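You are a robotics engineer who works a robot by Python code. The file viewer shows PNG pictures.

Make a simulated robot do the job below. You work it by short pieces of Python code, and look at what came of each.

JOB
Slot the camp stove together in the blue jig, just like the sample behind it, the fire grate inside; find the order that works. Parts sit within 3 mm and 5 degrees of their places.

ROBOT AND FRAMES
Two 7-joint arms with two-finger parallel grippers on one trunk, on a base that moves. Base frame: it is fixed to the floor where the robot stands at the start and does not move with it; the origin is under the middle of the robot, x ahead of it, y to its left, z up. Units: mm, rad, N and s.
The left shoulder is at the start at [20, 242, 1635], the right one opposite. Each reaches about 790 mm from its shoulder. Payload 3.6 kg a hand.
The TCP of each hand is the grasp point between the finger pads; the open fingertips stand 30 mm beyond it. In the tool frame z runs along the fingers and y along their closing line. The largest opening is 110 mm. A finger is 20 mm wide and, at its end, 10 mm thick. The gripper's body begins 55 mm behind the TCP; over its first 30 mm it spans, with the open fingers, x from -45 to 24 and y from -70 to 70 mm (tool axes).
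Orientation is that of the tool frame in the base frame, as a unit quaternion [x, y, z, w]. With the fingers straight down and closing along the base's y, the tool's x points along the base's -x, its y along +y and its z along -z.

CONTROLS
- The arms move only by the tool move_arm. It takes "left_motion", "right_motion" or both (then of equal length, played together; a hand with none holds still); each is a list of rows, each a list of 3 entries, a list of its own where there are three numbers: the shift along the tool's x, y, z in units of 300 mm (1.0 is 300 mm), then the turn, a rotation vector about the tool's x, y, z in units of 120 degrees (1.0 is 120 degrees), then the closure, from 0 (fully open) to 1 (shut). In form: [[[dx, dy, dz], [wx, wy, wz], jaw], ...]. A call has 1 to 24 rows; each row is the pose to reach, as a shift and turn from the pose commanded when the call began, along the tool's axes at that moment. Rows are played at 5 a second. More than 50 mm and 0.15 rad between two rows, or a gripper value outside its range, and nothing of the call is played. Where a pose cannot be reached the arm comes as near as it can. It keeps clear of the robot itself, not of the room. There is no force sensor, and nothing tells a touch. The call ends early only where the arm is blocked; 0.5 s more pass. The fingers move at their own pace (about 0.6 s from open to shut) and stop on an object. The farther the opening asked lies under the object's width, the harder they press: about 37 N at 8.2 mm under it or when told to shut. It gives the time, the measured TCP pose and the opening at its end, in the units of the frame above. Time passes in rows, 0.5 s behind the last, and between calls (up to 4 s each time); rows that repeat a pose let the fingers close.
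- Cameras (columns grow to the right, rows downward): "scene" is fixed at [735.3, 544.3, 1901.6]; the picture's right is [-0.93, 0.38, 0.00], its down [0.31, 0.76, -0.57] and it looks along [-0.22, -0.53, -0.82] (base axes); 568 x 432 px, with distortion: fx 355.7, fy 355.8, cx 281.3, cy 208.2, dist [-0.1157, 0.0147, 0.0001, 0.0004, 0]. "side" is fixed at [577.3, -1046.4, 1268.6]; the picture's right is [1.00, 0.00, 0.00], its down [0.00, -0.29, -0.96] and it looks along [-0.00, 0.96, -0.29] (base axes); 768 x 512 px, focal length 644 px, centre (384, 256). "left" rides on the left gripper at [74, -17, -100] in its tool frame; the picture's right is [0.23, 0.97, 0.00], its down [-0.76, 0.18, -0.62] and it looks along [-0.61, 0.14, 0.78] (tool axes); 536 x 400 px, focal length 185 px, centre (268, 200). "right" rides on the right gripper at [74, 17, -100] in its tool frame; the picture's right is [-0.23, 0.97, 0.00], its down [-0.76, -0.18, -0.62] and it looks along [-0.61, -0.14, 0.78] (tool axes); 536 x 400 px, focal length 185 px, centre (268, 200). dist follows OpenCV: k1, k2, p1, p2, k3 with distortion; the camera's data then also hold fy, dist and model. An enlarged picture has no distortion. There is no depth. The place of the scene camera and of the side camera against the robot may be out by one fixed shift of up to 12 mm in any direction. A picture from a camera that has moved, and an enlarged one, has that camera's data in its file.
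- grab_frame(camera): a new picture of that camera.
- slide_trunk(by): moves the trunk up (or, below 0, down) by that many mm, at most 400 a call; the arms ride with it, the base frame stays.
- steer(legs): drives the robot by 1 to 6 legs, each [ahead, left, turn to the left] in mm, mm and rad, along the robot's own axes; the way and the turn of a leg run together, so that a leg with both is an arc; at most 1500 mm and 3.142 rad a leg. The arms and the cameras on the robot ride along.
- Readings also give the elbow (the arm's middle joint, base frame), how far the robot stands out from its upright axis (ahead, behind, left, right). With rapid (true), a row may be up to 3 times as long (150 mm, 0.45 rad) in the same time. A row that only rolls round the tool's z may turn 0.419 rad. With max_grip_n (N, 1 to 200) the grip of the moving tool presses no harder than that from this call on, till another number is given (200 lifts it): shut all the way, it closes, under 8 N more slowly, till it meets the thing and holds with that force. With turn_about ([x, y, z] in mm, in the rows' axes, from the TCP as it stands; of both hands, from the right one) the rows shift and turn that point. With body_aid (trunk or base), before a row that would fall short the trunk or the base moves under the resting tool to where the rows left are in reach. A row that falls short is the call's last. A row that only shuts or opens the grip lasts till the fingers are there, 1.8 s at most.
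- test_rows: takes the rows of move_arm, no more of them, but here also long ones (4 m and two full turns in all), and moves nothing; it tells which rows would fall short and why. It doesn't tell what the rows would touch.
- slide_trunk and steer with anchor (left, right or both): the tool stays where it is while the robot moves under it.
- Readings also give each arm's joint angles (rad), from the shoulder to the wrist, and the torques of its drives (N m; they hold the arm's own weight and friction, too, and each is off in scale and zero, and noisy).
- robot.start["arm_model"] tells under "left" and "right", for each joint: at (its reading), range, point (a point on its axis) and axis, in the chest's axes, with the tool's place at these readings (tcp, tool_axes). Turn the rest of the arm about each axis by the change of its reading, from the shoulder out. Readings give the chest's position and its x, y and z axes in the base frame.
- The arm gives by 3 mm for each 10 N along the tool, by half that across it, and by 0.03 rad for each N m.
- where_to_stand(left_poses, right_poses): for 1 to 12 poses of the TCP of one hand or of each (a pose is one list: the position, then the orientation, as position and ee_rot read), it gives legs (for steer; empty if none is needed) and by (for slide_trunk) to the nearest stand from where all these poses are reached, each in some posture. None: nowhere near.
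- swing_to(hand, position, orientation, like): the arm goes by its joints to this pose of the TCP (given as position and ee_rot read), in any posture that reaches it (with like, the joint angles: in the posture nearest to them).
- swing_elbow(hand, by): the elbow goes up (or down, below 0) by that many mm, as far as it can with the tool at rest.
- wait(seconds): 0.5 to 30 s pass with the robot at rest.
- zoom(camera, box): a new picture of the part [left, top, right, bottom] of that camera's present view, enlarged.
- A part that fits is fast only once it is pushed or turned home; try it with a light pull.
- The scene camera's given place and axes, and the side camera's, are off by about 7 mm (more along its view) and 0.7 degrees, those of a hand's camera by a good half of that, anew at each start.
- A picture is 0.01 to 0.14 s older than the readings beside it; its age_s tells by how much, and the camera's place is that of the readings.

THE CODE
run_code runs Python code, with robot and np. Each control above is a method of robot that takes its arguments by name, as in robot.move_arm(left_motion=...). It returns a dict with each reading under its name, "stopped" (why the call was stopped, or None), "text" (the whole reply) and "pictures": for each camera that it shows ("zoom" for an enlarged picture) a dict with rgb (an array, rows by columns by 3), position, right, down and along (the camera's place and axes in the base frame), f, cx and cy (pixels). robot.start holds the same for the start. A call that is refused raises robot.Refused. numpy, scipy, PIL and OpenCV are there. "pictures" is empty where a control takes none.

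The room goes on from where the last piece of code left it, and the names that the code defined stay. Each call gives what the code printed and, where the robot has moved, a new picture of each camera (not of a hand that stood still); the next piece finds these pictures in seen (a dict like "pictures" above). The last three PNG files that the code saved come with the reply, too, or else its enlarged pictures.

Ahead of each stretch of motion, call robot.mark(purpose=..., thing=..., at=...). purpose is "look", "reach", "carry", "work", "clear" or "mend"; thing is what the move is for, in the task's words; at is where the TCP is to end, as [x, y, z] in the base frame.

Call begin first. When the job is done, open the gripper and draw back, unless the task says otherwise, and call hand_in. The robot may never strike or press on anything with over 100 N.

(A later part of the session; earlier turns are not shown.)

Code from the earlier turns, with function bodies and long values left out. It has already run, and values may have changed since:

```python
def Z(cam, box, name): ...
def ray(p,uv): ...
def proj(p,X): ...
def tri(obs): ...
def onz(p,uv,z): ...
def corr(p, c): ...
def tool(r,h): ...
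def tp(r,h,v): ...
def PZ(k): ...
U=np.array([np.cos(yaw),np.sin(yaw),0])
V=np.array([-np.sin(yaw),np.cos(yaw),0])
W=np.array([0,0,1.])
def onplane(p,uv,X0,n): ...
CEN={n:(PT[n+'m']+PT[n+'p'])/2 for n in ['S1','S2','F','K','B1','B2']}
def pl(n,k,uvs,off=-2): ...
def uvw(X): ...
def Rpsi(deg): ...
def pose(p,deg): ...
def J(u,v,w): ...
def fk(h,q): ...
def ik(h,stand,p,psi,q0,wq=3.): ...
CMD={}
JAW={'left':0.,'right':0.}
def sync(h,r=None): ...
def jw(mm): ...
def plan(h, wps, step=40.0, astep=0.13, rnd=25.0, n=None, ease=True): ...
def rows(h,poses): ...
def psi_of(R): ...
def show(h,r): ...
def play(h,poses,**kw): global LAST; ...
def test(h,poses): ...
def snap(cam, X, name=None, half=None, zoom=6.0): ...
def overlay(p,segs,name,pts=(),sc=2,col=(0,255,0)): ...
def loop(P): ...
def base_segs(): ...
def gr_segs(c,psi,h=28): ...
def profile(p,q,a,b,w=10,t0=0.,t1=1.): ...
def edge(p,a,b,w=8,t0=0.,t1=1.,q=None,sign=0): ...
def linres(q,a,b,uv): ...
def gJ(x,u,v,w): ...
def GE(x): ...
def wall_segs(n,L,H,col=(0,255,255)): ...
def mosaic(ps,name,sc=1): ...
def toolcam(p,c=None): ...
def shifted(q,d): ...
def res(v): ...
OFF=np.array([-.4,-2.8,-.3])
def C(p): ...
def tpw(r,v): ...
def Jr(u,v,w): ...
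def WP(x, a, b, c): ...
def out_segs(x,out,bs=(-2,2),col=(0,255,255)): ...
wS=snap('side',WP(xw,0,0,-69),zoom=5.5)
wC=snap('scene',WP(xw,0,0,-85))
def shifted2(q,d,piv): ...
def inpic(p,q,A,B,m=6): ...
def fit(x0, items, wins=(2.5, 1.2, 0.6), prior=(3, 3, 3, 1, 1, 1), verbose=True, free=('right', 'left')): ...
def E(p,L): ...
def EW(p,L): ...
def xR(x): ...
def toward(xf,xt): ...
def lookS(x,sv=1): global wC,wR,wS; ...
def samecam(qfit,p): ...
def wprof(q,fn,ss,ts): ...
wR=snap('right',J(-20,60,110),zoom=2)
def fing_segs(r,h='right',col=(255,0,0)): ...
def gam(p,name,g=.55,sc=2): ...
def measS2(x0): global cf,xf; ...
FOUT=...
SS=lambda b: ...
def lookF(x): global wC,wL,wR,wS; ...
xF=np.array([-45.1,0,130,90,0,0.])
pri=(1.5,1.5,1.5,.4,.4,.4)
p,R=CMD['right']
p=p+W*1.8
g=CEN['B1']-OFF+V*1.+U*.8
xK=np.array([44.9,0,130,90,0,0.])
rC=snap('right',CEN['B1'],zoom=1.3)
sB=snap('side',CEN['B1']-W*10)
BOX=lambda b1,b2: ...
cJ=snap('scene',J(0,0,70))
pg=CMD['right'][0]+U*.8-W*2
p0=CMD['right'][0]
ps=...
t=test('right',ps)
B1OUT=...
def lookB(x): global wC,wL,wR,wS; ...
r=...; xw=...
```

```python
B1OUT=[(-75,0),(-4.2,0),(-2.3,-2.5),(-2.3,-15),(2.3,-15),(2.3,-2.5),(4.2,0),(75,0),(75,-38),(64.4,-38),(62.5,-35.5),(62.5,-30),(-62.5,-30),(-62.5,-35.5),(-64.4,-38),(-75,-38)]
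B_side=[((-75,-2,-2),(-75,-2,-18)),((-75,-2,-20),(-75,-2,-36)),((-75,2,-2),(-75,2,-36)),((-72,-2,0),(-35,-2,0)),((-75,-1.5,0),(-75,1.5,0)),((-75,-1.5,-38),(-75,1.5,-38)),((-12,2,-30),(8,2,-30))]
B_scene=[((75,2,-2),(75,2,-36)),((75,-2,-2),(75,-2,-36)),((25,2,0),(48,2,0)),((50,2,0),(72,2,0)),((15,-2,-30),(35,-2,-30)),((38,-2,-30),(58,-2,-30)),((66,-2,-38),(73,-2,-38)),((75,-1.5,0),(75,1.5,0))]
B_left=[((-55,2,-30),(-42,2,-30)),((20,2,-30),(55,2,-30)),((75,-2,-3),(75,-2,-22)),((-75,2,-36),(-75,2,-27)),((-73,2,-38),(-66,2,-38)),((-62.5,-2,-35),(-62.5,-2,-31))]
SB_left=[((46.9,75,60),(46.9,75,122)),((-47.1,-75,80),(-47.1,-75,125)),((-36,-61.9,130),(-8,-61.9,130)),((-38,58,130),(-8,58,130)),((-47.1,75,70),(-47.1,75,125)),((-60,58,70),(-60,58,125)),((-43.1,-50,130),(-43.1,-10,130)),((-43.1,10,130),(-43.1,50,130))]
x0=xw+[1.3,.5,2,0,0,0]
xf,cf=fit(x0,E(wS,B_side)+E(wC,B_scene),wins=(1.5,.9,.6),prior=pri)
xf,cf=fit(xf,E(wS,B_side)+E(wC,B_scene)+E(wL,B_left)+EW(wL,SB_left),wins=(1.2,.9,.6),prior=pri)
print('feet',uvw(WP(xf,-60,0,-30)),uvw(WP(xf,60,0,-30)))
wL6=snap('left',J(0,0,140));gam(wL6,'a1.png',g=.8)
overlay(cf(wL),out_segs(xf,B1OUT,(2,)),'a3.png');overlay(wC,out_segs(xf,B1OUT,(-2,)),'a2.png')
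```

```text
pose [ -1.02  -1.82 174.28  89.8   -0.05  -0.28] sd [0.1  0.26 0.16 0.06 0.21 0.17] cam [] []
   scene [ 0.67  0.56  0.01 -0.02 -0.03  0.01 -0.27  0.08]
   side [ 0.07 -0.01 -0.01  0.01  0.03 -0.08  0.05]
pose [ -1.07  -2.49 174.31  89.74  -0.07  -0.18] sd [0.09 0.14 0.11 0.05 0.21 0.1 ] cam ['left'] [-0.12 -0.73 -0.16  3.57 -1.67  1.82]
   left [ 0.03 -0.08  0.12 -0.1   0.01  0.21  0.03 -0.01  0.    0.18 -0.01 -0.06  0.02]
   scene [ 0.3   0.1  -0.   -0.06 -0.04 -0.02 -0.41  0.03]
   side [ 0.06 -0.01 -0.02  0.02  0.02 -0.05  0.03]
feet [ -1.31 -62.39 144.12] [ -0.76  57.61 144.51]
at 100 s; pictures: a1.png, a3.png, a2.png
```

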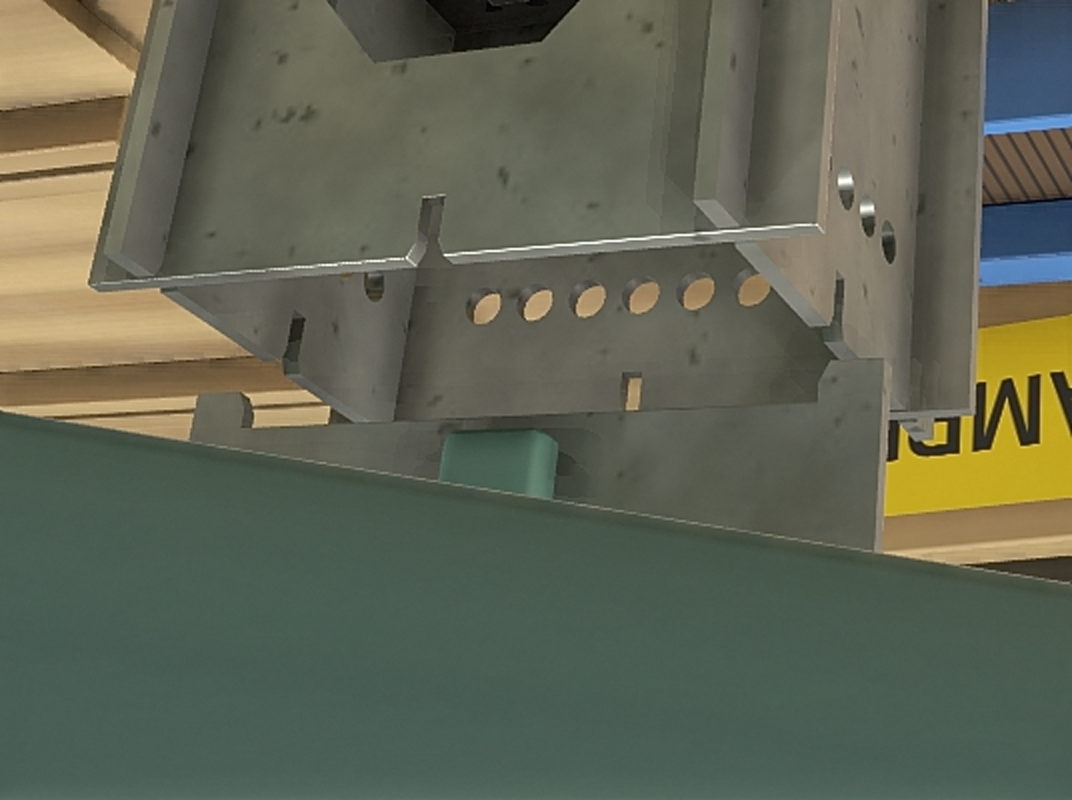

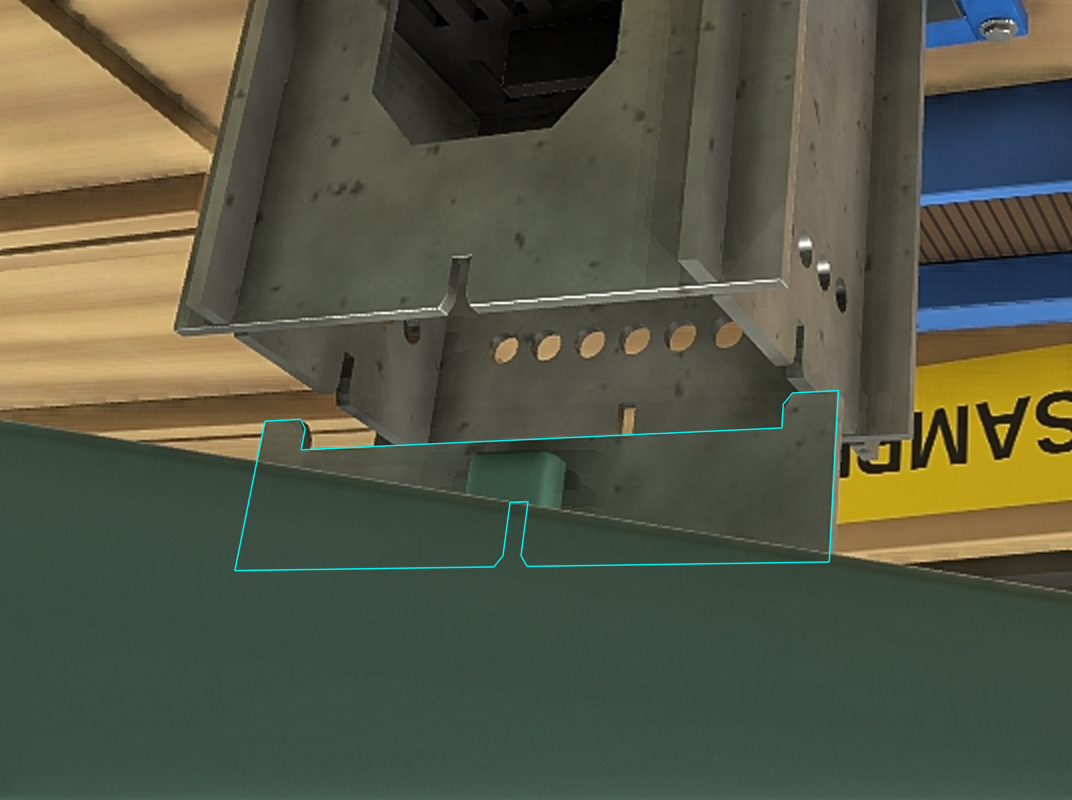

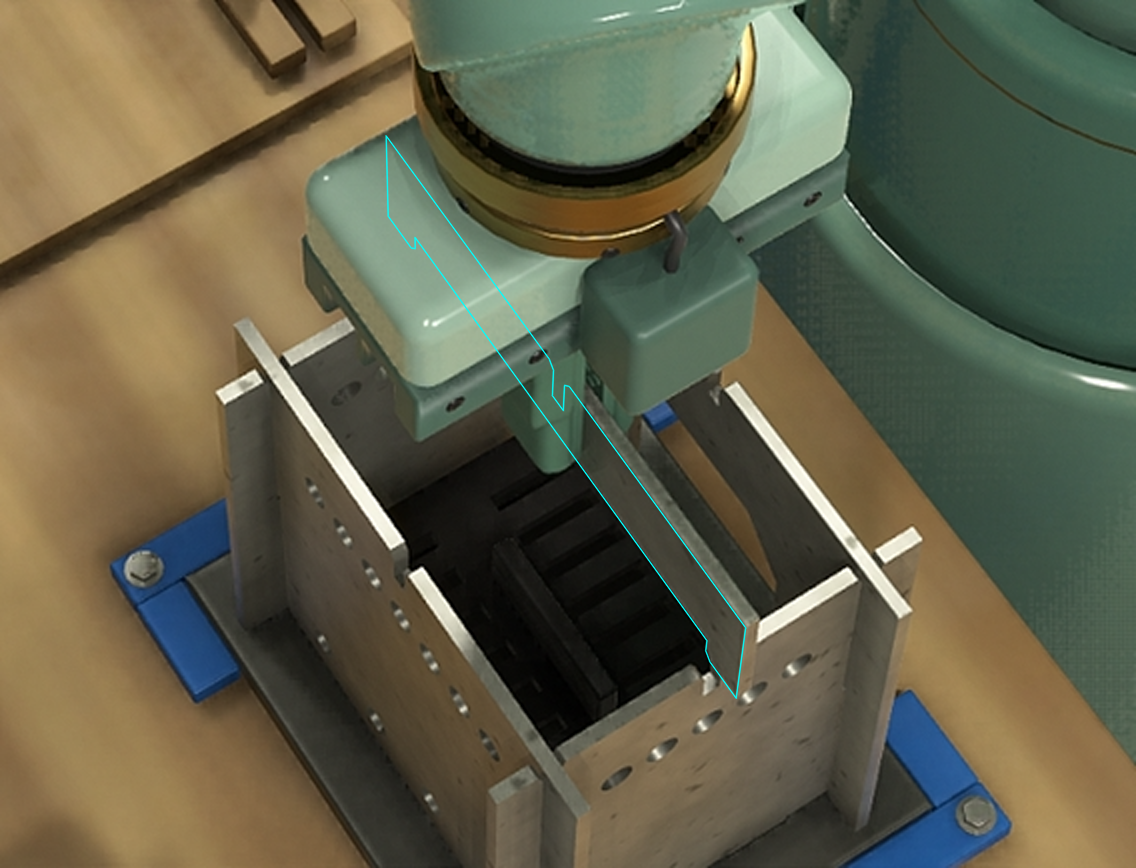

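```python
robot.mark(purpose='work',thing='long cross bar',at=[float(x) for x in Jr(0,0,153)])
xt=np.array([-.6,-.5,171.5,89.95,-.07,-.05])
p1,R1=toward(xf,xt)
r=play('right',[(p1+W*1.5,R1,1.)]+[(p1-W*d,R1,1.) for d in (0,2.5,5.5,8.5)])
x0=np.array([0,0,163,90,0,0.]);lookB(x0)
B_side2=B_side
B_scene2=[((75,2,-2),(75,2,-24)),((75,-2,-2),(75,-2,-36)),((25,2,0),(48,2,0)),((50,2,0),(72,2,0)),((15,-2,-30),(35,-2,-30)),((38,-2,-30),(52,-2,-30)),((66,-2,-38),(73,-2,-38)),((75,-1.5,0),(75,1.5,0))]
B_left2=[((20,2,-30),(50,2,-30)),((75,-2,-3),(75,-2,-12)),((75,2,-3),(75,2,-35)),((-75,2,-34),(-75,2,-18)),((-72,2,-38),(-68,2,-38)),((50,-2,0),(72,-2,0))]
xf,cf=fit(x0,E(wS,B_side2)+E(wC,B_scene2),wins=(1.6,1.,.6),prior=pri)
xf,cf=fit(xf,E(wS,B_side2)+E(wC,B_scene2)+E(wL,B_left2)+EW(wL,SB_left),wins=(1.2,.9,.6),prior=pri)
print('feet',uvw(WP(xf,-60,0,-30)),uvw(WP(xf,60,0,-30)))
overlay(wS,out_segs(xf,B1OUT,(2,)),'a1.png');overlay(cf(wL),out_segs(xf,B1OUT,(2,)),'a3.png');overlay(wC,out_segs(xf,B1OUT,(-2,)),'a2.png')
```

```text
right t 102.0 uvw [  0.83   3.11 168.7 ] meas-cmd [-1.05 -1.07  0.71] rot err mrad [-1.54 -1.05  6.32] w 3.7 stopped None
   q [0.74, 0.719, -0.775, 1.932, 1.909, -2.388, 1.171] tau [8.98, 5.94, 8.28, 4.62, 0.1, -0.22, -0.19] chest [165.0, -130.7, 1326.5]
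pose [  1.27   0.19 162.36  89.74   0.1    0.04] sd [0.09 0.19 0.14 0.06 0.22 0.14] cam [] []
   scene [-0.44  0.16  0.04 -0.04  0.06  0.05 -0.25  0.02]
   side [-0.03  0.04  0.   -0.    0.01 -0.01  0.  ]
pose [  1.39   0.43 162.69  89.69   0.11  -0.27] sd [0.09 0.14 0.12 0.06 0.24 0.1 ] cam ['left'] [ 0.67 -0.04  1.71  1.02  4.46  1.53]
   left [ 0.09  0.47 -0.14 -0.05  0.08  0.02  0.05  0.07 -0.1  -0.06 -0.04  0.03 -0.03 -0.01]
   scene [-0.36  0.24  0.05 -0.01  0.06  0.06 -0.25  0.02]
   side [-0.03  0.02 -0.01 -0.09  0.04 -0.04 -0.27]
feet [  1.01 -59.43 132.4 ] [  1.65  60.57 132.97]
at 102 s; pictures: scene, right, side, a1.png, a3.png, a2.png
```

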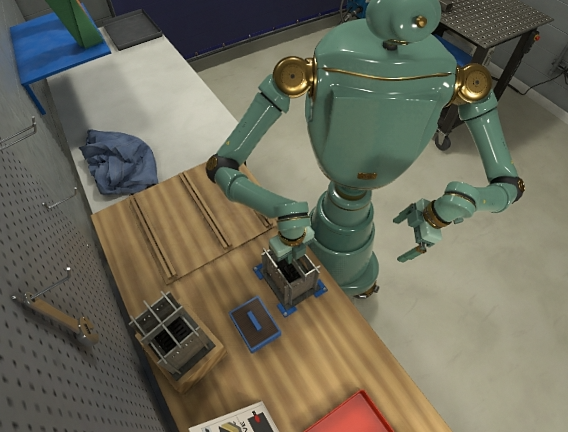

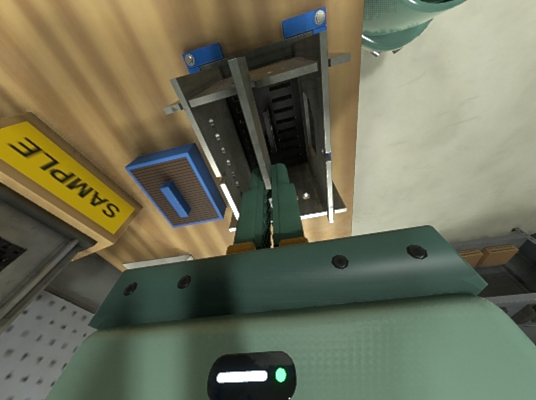

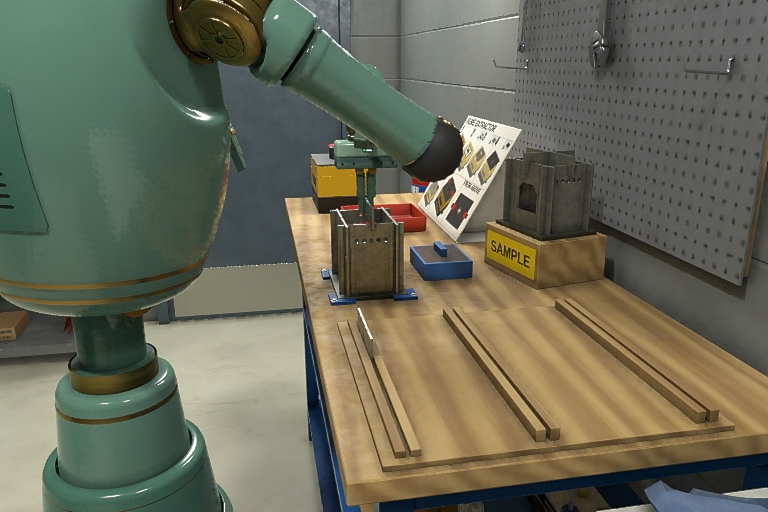

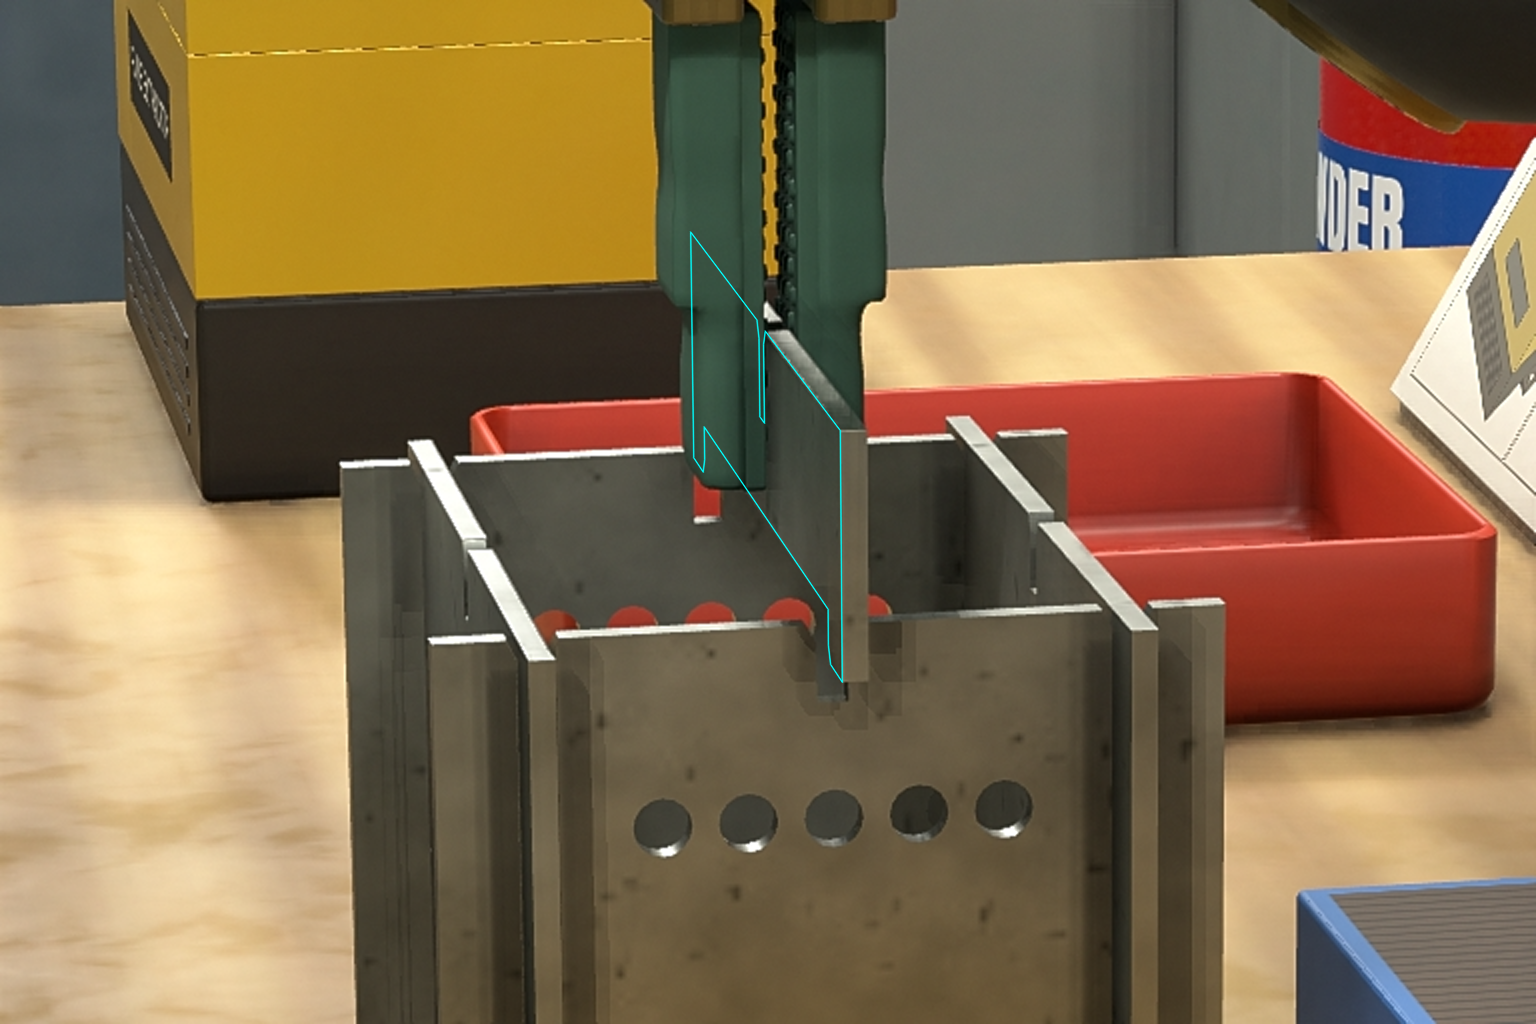

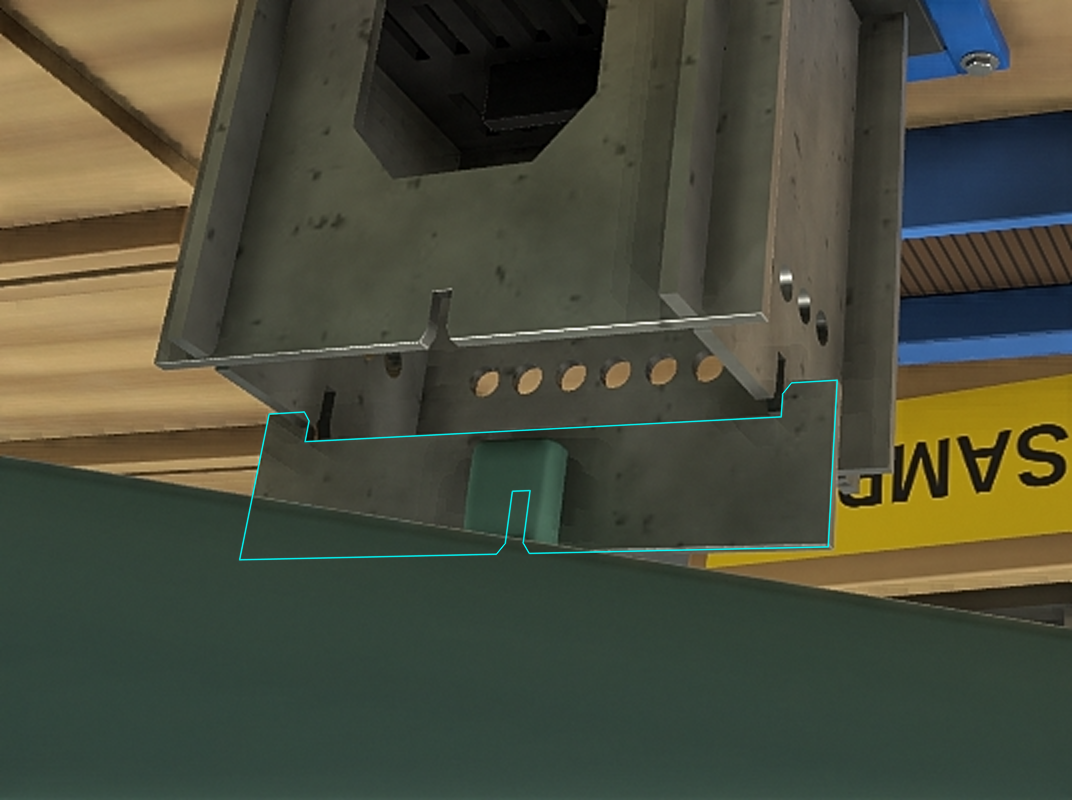

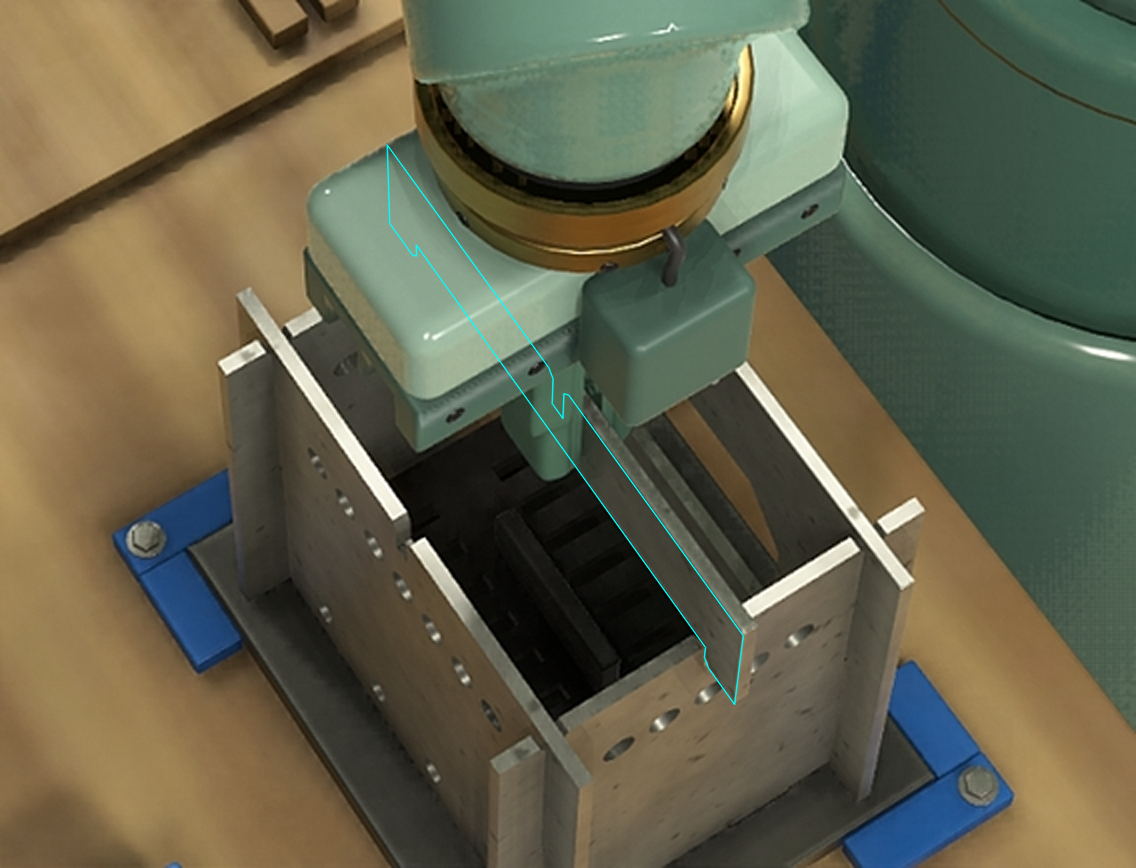

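```python
xf=np.array([1.33,.3,162.5,89.72,0,-.1]);xt=np.array([0.,0,162.5,89.95,0,-.05])
p1,R1=toward(xf,xt)
r=play('right',[(p1-W*d,R1,1.) for d in (.4,1.6,3.5,6,9)])
lag=(np.array(r['right_position'])-CMD['right'][0])[2];print(lag)
if lag<3.5:
    r=play('right',[(p1-W*d,R1,1.) for d in (12,15,17.3)])
x0=np.array([0,0,148,90,0,0.]);lookB(x0)
overlay(wS,out_segs(x0,B1OUT,(2,)),'a1.png');overlay(wL,out_segs(x0,B1OUT,(2,)),'a3.png');overlay(wC,out_segs(x0,B1OUT,(-2,)),'a2.png')
```

```text
right t 103.5 uvw [ -0.96   1.72 159.6 ] meas-cmd [-1.5  -2.17  0.61] rot err mrad [-3.07 -0.65  0.34] w 3.7 stopped None
   q [0.714, 0.709, -0.77, 1.925, 1.873, -2.372, 1.14] tau [9.1, 4.76, 7.81, 4.05, -0.1, -0.16, -0.21] chest [165.1, -130.7, 1326.5]
0.6149147144413973
right t 104.3 uvw [ -0.23   2.9  154.8 ] meas-cmd [-0.77 -0.98  4.11] rot err mrad [ 4.1  -1.38  1.89] w 3.7 stopped None
   q [0.702, 0.698, -0.766, 1.911, 1.845, -2.361, 1.121] tau [6.63, 4.2, 5.76, 3.98, 0.16, 0.36, -0.21] chest [164.6, -131.1, 1326.7]
at 104 s; pictures: scene, right, side, a1.png, a3.png, a2.png
```

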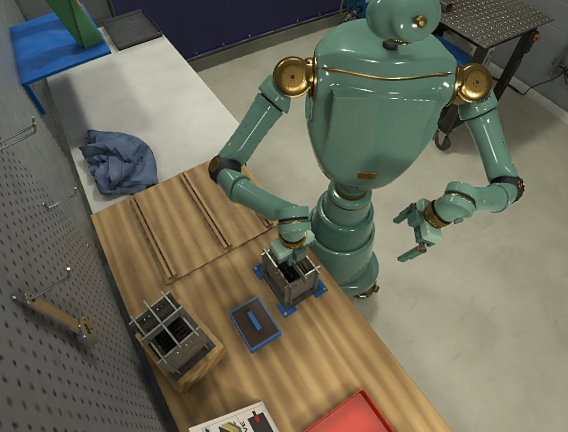

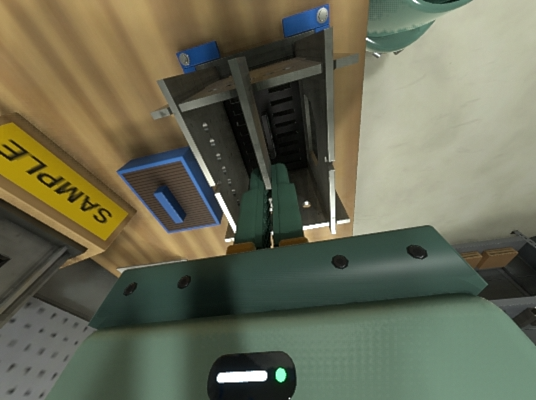

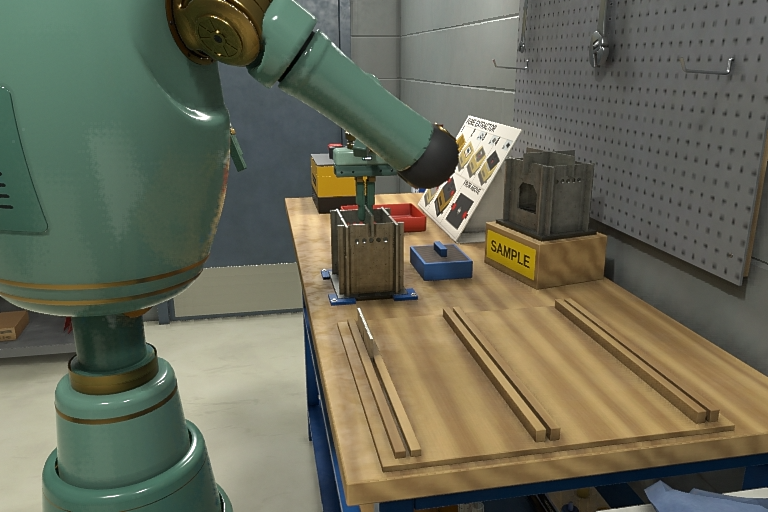

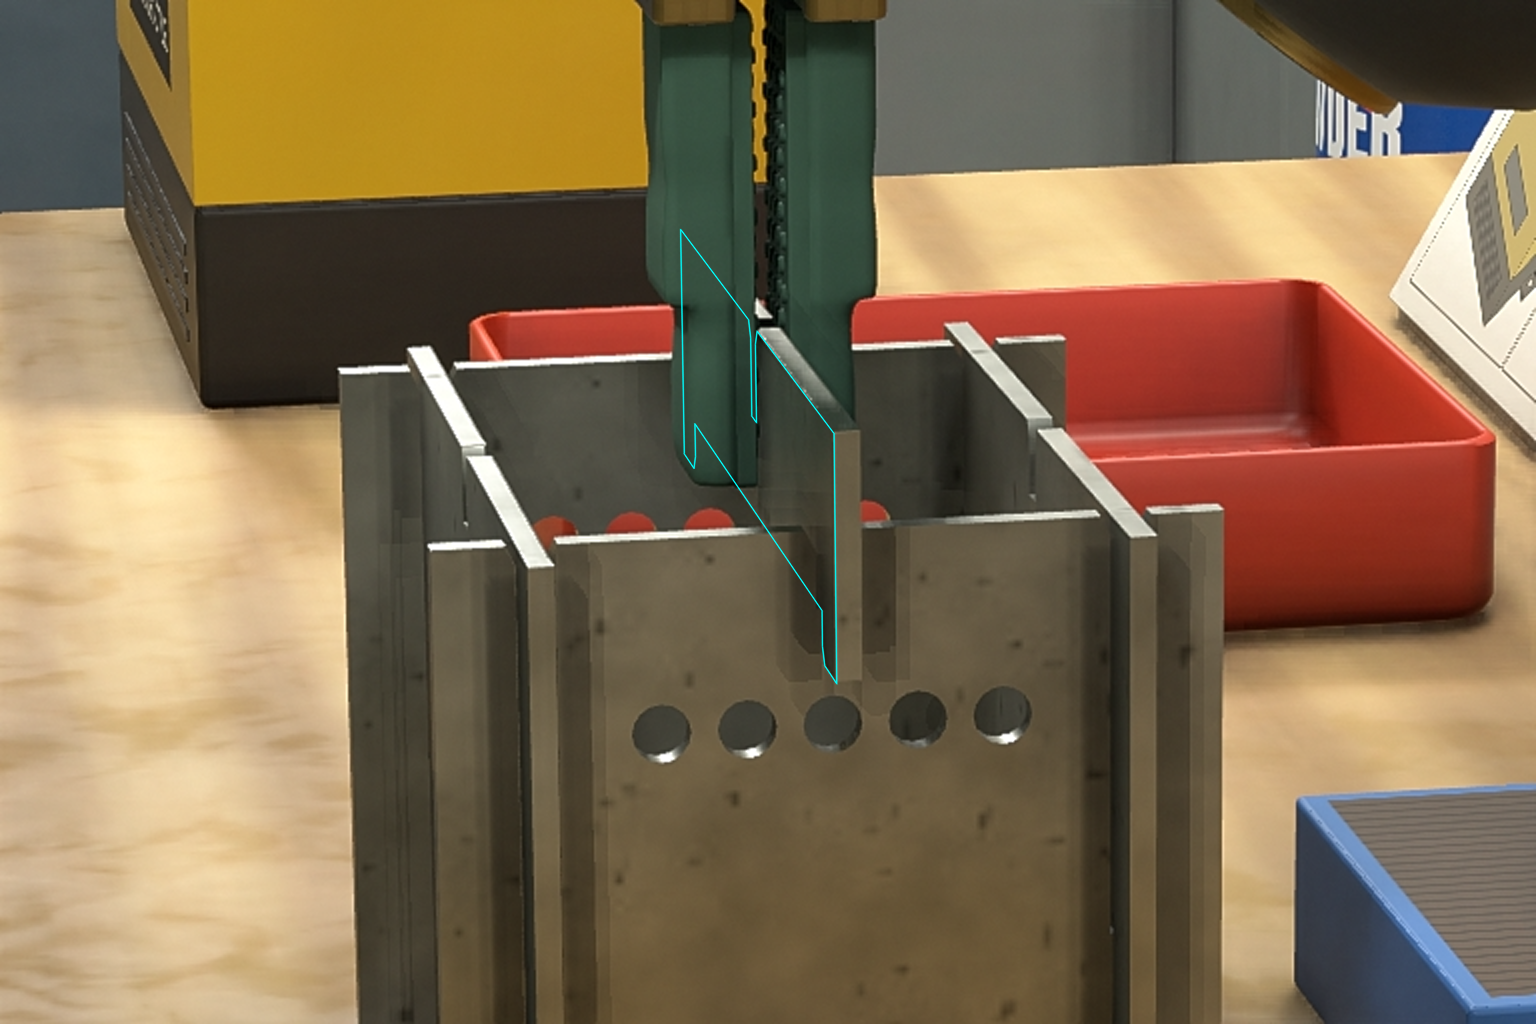

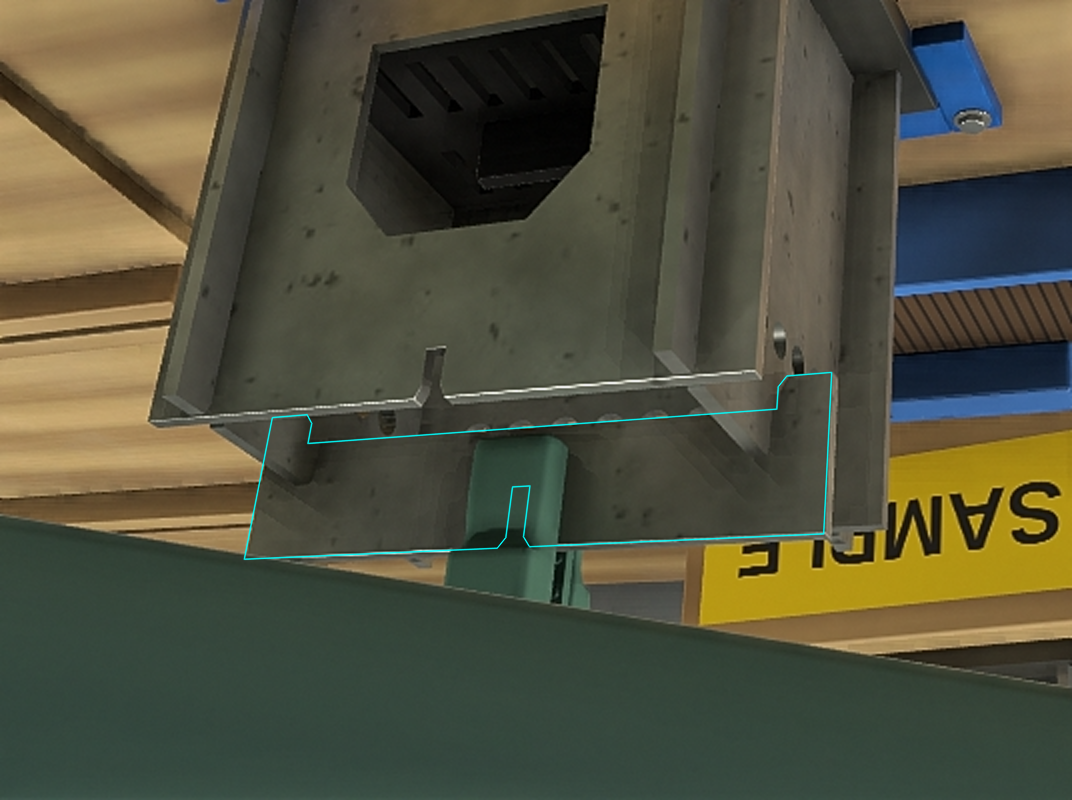

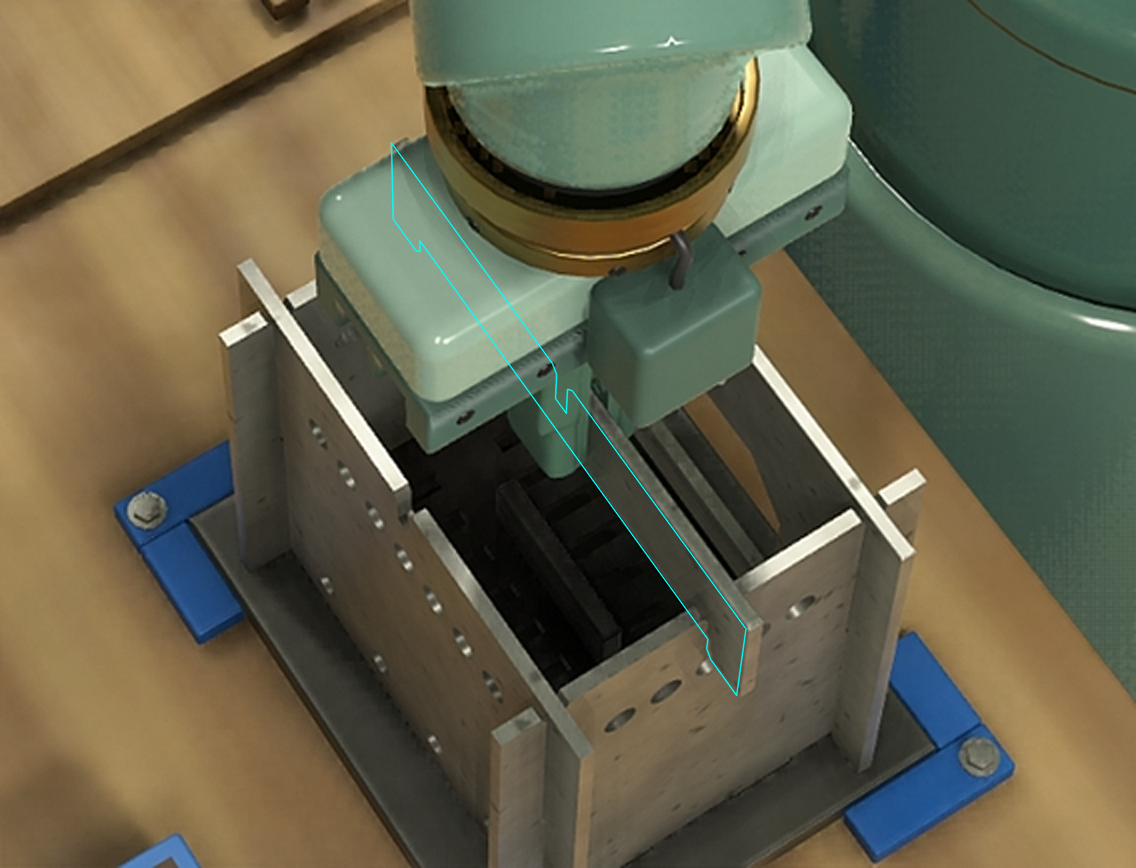

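```python
p,R=CMD['right'];p=p+W*2.5
robot.mark(purpose='clear',thing='long cross bar',at=[float(x) for x in p+W*55])
r=play('right',[(p,R,1.),(p,R,jw(14)),(p,R,jw(30))])
r=robot.slide_trunk(by=55);LAST=r
print(r['stopped'],uvw(r['right_position']),uvw(p+W*55),r['right_ee_rot'],r['chest position'])
sync('left');CMD['right']=(p+W*55,R)
g=CEN['B2']-OFF+V*19+U*1.5
robot.mark(purpose='reach',thing='short cross bar',at=[float(x) for x in g+W*4])
ps=plan('right',[(Jr(20,-110,205),None,None),(g+W*52,100.7,None),(g+W*4.5,None,None)],step=40,astep=.135,rnd=22)
print(len(ps),[uvw(x[0]+OFF).round().tolist() for x in ps]);t=test('right',ps)
```

```text
right t 105.4 uvw [ -1.87   3.93 154.3 ] meas-cmd [-2.41  0.04  1.11] rot err mrad [ 2.56 -0.11  1.89] w 29.8 stopped None
   q [0.705, 0.698, -0.771, 1.915, 1.847, -2.361, 1.127] tau [9.1, 5.18, 7.7, 4.39, -0.06, -0.2, -0.23] chest [164.9, -130.7, 1326.5]
None [ -1.06   3.37 208.2 ] [  0.54   3.89 208.18] [0.772, -0.636, 0.002, 0.0] [161.7, -138.2, 1382.8]
11 [[2.0, -12.0, 208.0], [8.0, -47.0, 207.0], [15.0, -85.0, 206.0], [15.0, -120.0, 197.0], [3.0, -150.0, 176.0], [-10.0, -180.0, 155.0], [-23.0, -210.0, 133.0], [-35.0, -240.0, 112.0], [-46.0, -266.0, 88.0], [-48.0, -271.0, 55.0], [-48.0, -271.0, 42.0]]
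every row is in reach
at 107 s; pictures: scene, right, left, side
```

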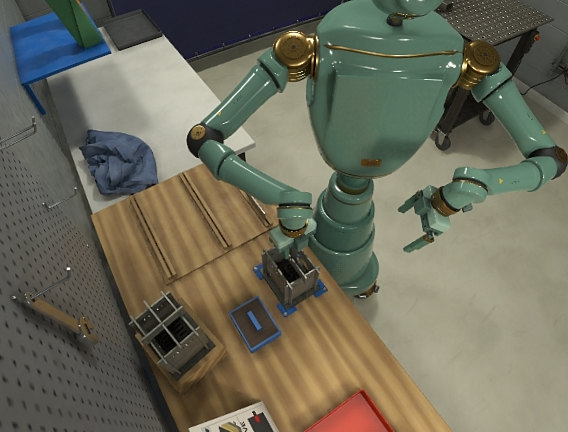

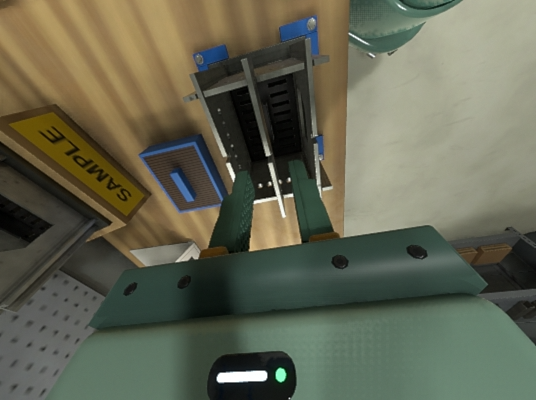

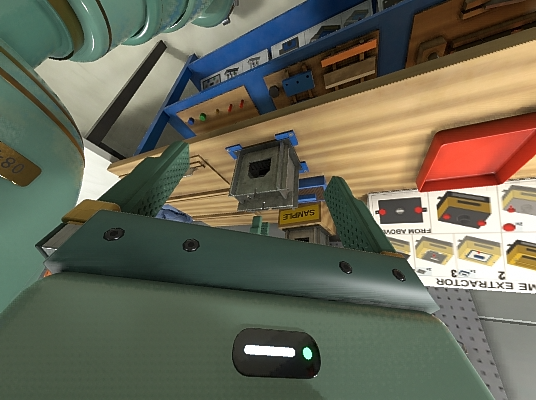

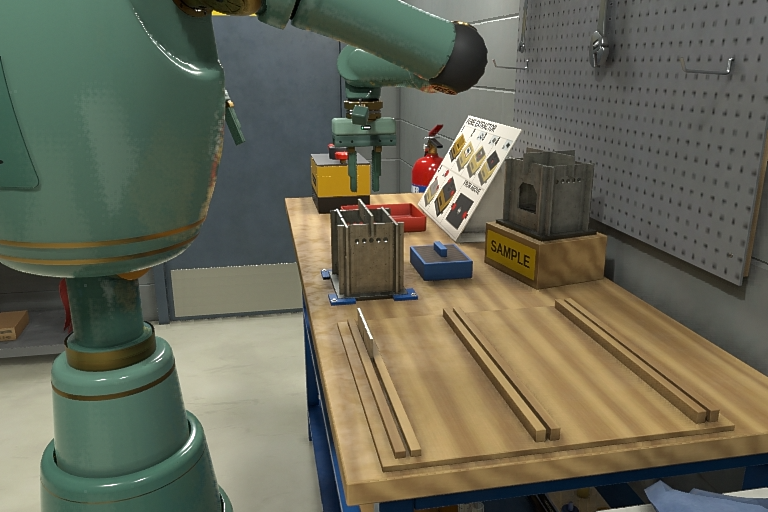

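```python
r=play('right',ps);print(uvw(r['right_elbow']))
rC=snap('right',CEN['B2'],zoom=1.5);overlay(rC,wall_segs('B2',120,38)+fing_segs(r),'a1.png')
sB=snap('side',CEN['B2']-W*10);overlay(sB,wall_segs('B2',120,38)+fing_segs(r),'a2.png',sc=1)
print(uvw(tpw(r,[0,0,0])),uvw(CEN['B2']))
xB1=np.array([0,0,148,90,0,0.])
cJ=snap('scene',J(0,0,70));overlay(cJ,out_segs(xB1,B1OUT,(-2,)),'a3.png')
```

```text
right t 109.4 uvw [ -49.78 -269.53   43.8 ] meas-cmd [-2.21 -1.42  1.09] rot err mrad [3.83 4.62 1.34] w 29.8 stopped None
   q [0.351, 1.332, -1.466, 2.164, 0.834, -1.08, 0.89] tau [2.57, 12.2, 4.12, 5.03, -0.02, -0.32, -0.13] chest [161.5, -138.6, 1382.9]
[  56.55 -453.88  429.1 ]
[ -50.69 -272.21   43.5 ] [ -49.98 -289.79   37.9 ]
at 109 s; pictures: scene, right, side, a1.png, a2.png, a3.png
```

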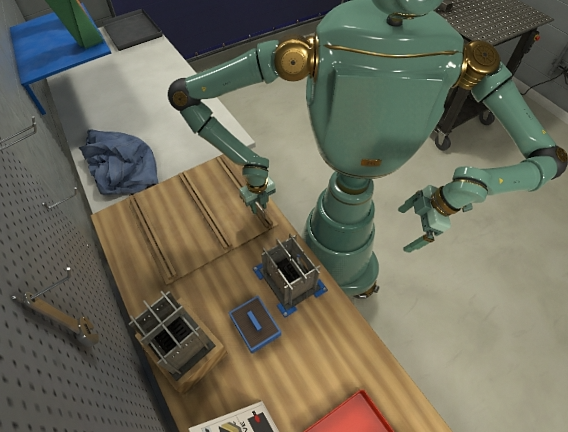

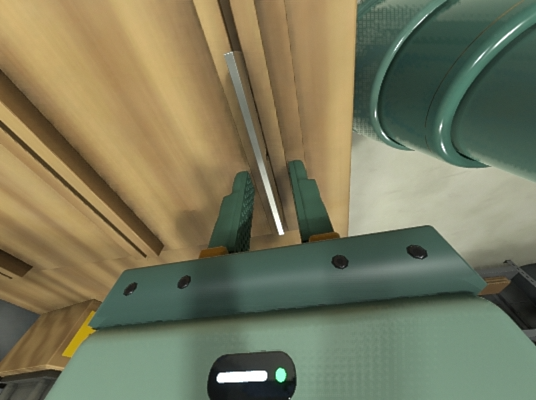

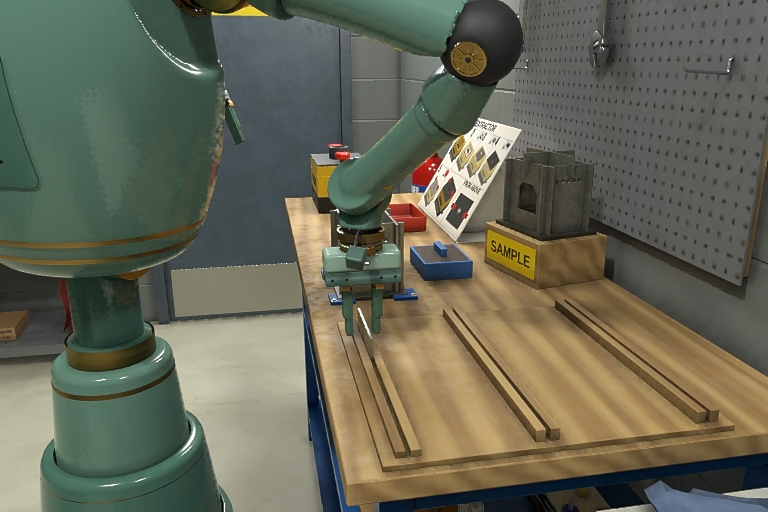

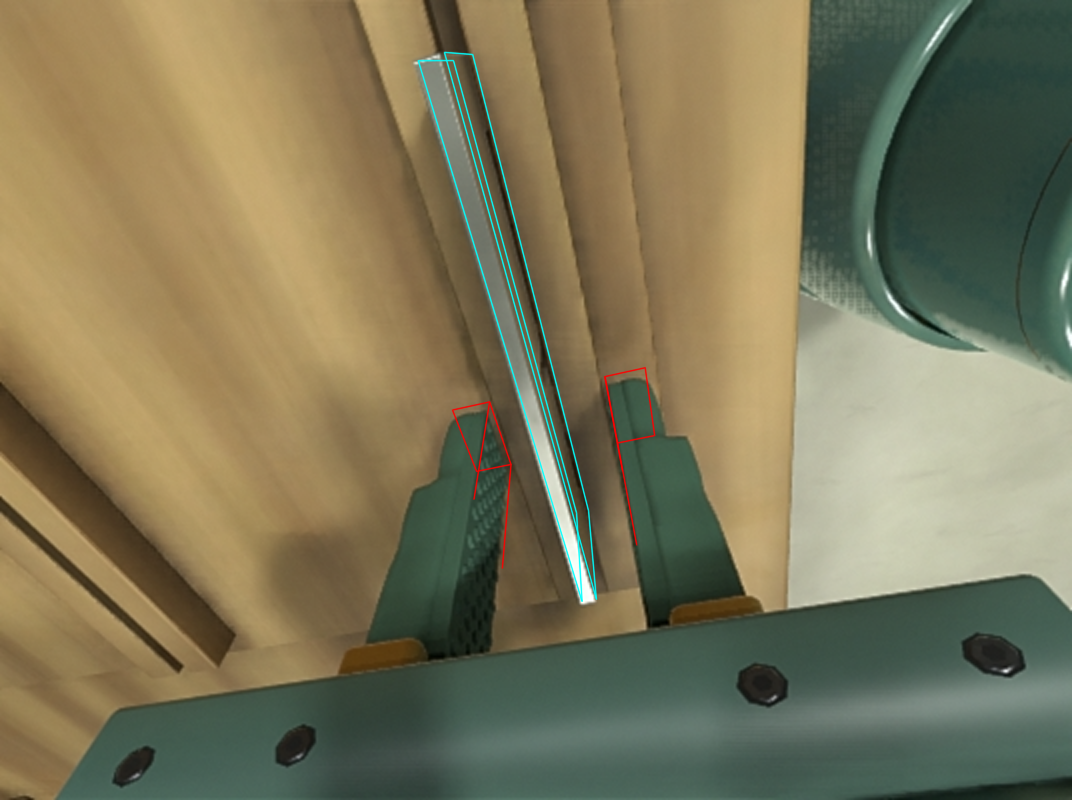

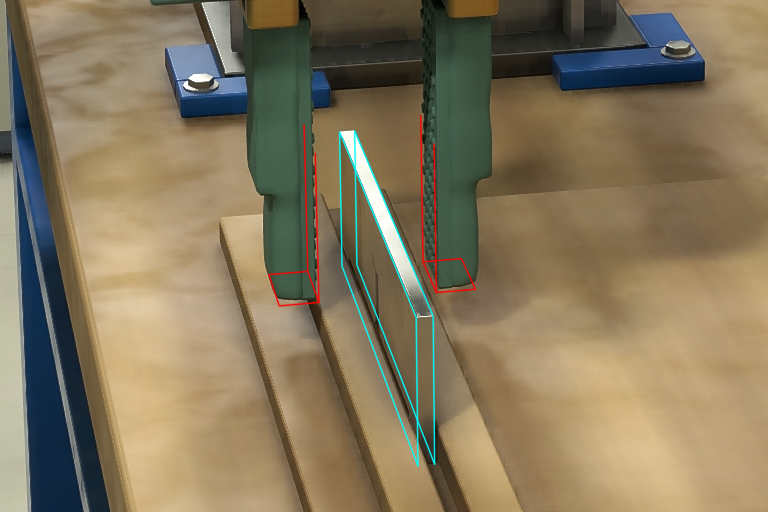

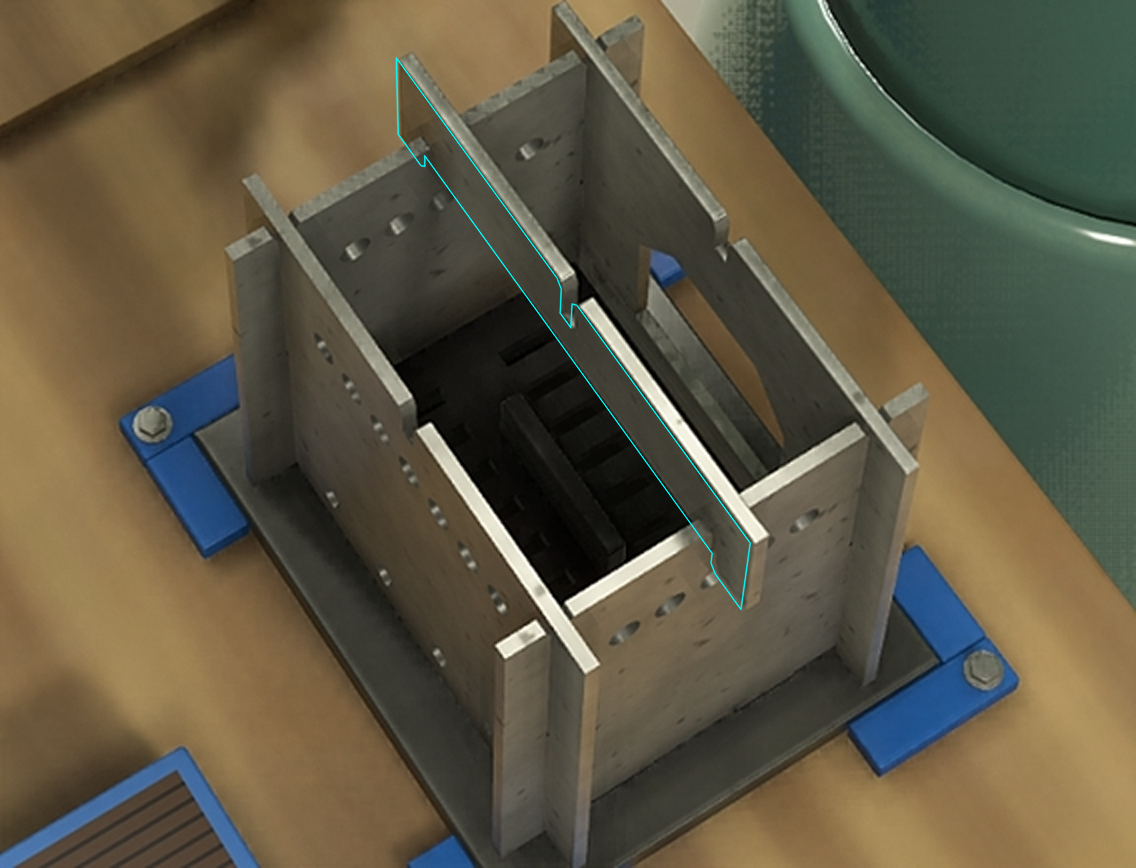

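```python
r=play('right',[(CMD['right'][0]+U*.2,CMD['right'][1],1.)])
assert 3<r['right_width']<5
robot.mark(purpose='carry',thing='short cross bar',at=[float(x) for x in Jr(18,0,153)])
p0=CMD['right'][0]
ps=plan('right',[(p0+W*36,None,None),(Jr(10,-165,207),55,None),(Jr(18,-.5,206),10.7,None),(Jr(18,-.5,187),None,None)],step=36,astep=.125,rnd=16)
print(len(ps),[uvw(x[0]+OFF).round().tolist()+[round(psi_of(x[1]))] for x in ps]);t=test('right',ps)
B2OUT=[(-60,0),(60,0),(60,-38),(49.4,-38),(47.5,-35.5),(47.5,-30),(4.2,-30),(2.3,-27.5),(2.3,-15),(-2.3,-15),(-2.3,-27.5),(-4.2,-30),(-47.5,-30),(-47.5,-35.5),(-49.4,-38),(-60,-38)]
if 'every row' in t['text']:
    r=play('right',ps)
    xw=np.r_[uvw(tpw(r,[17.5,0,6.5])),0,0,0];print(xw)
    lookB(xw)
    overlay(wS,out_segs(xw,B2OUT,(-2,)),'a1.png');overlay(wC,out_segs(xw,B2OUT,(2,)),'a2.png');overlay(wL,out_segs(xw,B2OUT,(2,))+out_segs(xF,FOUT,(2,),(0,255,0)),'a3.png')
```

```text
right t 109.9 uvw [ -49.46 -269.49   43.6 ] meas-cmd [-2.1  -1.38  0.89] rot err mrad [3.83 4.62 1.34] w 3.3 stopped None
   q [0.351, 1.332, -1.466, 2.162, 0.834, -1.08, 0.888] tau [2.13, 11.3, 3.79, 4.6, 0.04, -0.27, -0.13] chest [161.6, -138.7, 1382.9]
16 [[-48.0, -271.0, 54.0, 101], [-46.0, -267.0, 82.0, 99], [-37.0, -251.0, 102.0, 92], [-29.0, -235.0, 122.0, 85], [-20.0, -219.0, 142.0, 78], [-11.0, -203.0, 161.0, 71], [-2.0, -187.0, 181.0, 64], [7.0, -170.0, 200.0, 57], [11.0, -148.0, 207.0, 50], [12.0, -122.0, 207.0, 43], [13.0, -96.0, 207.0, 37], [15.0, -70.0, 206.0, 30], [16.0, -45.0, 206.0, 23], [17.0, -19.0, 206.0, 16], [18.0, -1.0, 198.0, 11], [18.0, -0.0, 187.0, 11]]
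every row is in reach
right t 113.6 uvw [ 17.28   1.32 188.  ] meas-cmd [-1.63 -0.85  0.7 ] rot err mrad [3.98 0.37 0.54] w 3.3 stopped None
   q [1.007, 0.853, -1.257, 1.808, 1.751, -1.841, 2.463] tau [9.37, 5.56, 9.73, 3.24, -0.06, -0.12, -0.2] chest [161.8, -138.7, 1382.4]
[ -1.14  -1.37 181.2    0.     0.     0.  ]
at 114 s; pictures: scene, right, side, a1.png, a2.png, a3.png
```

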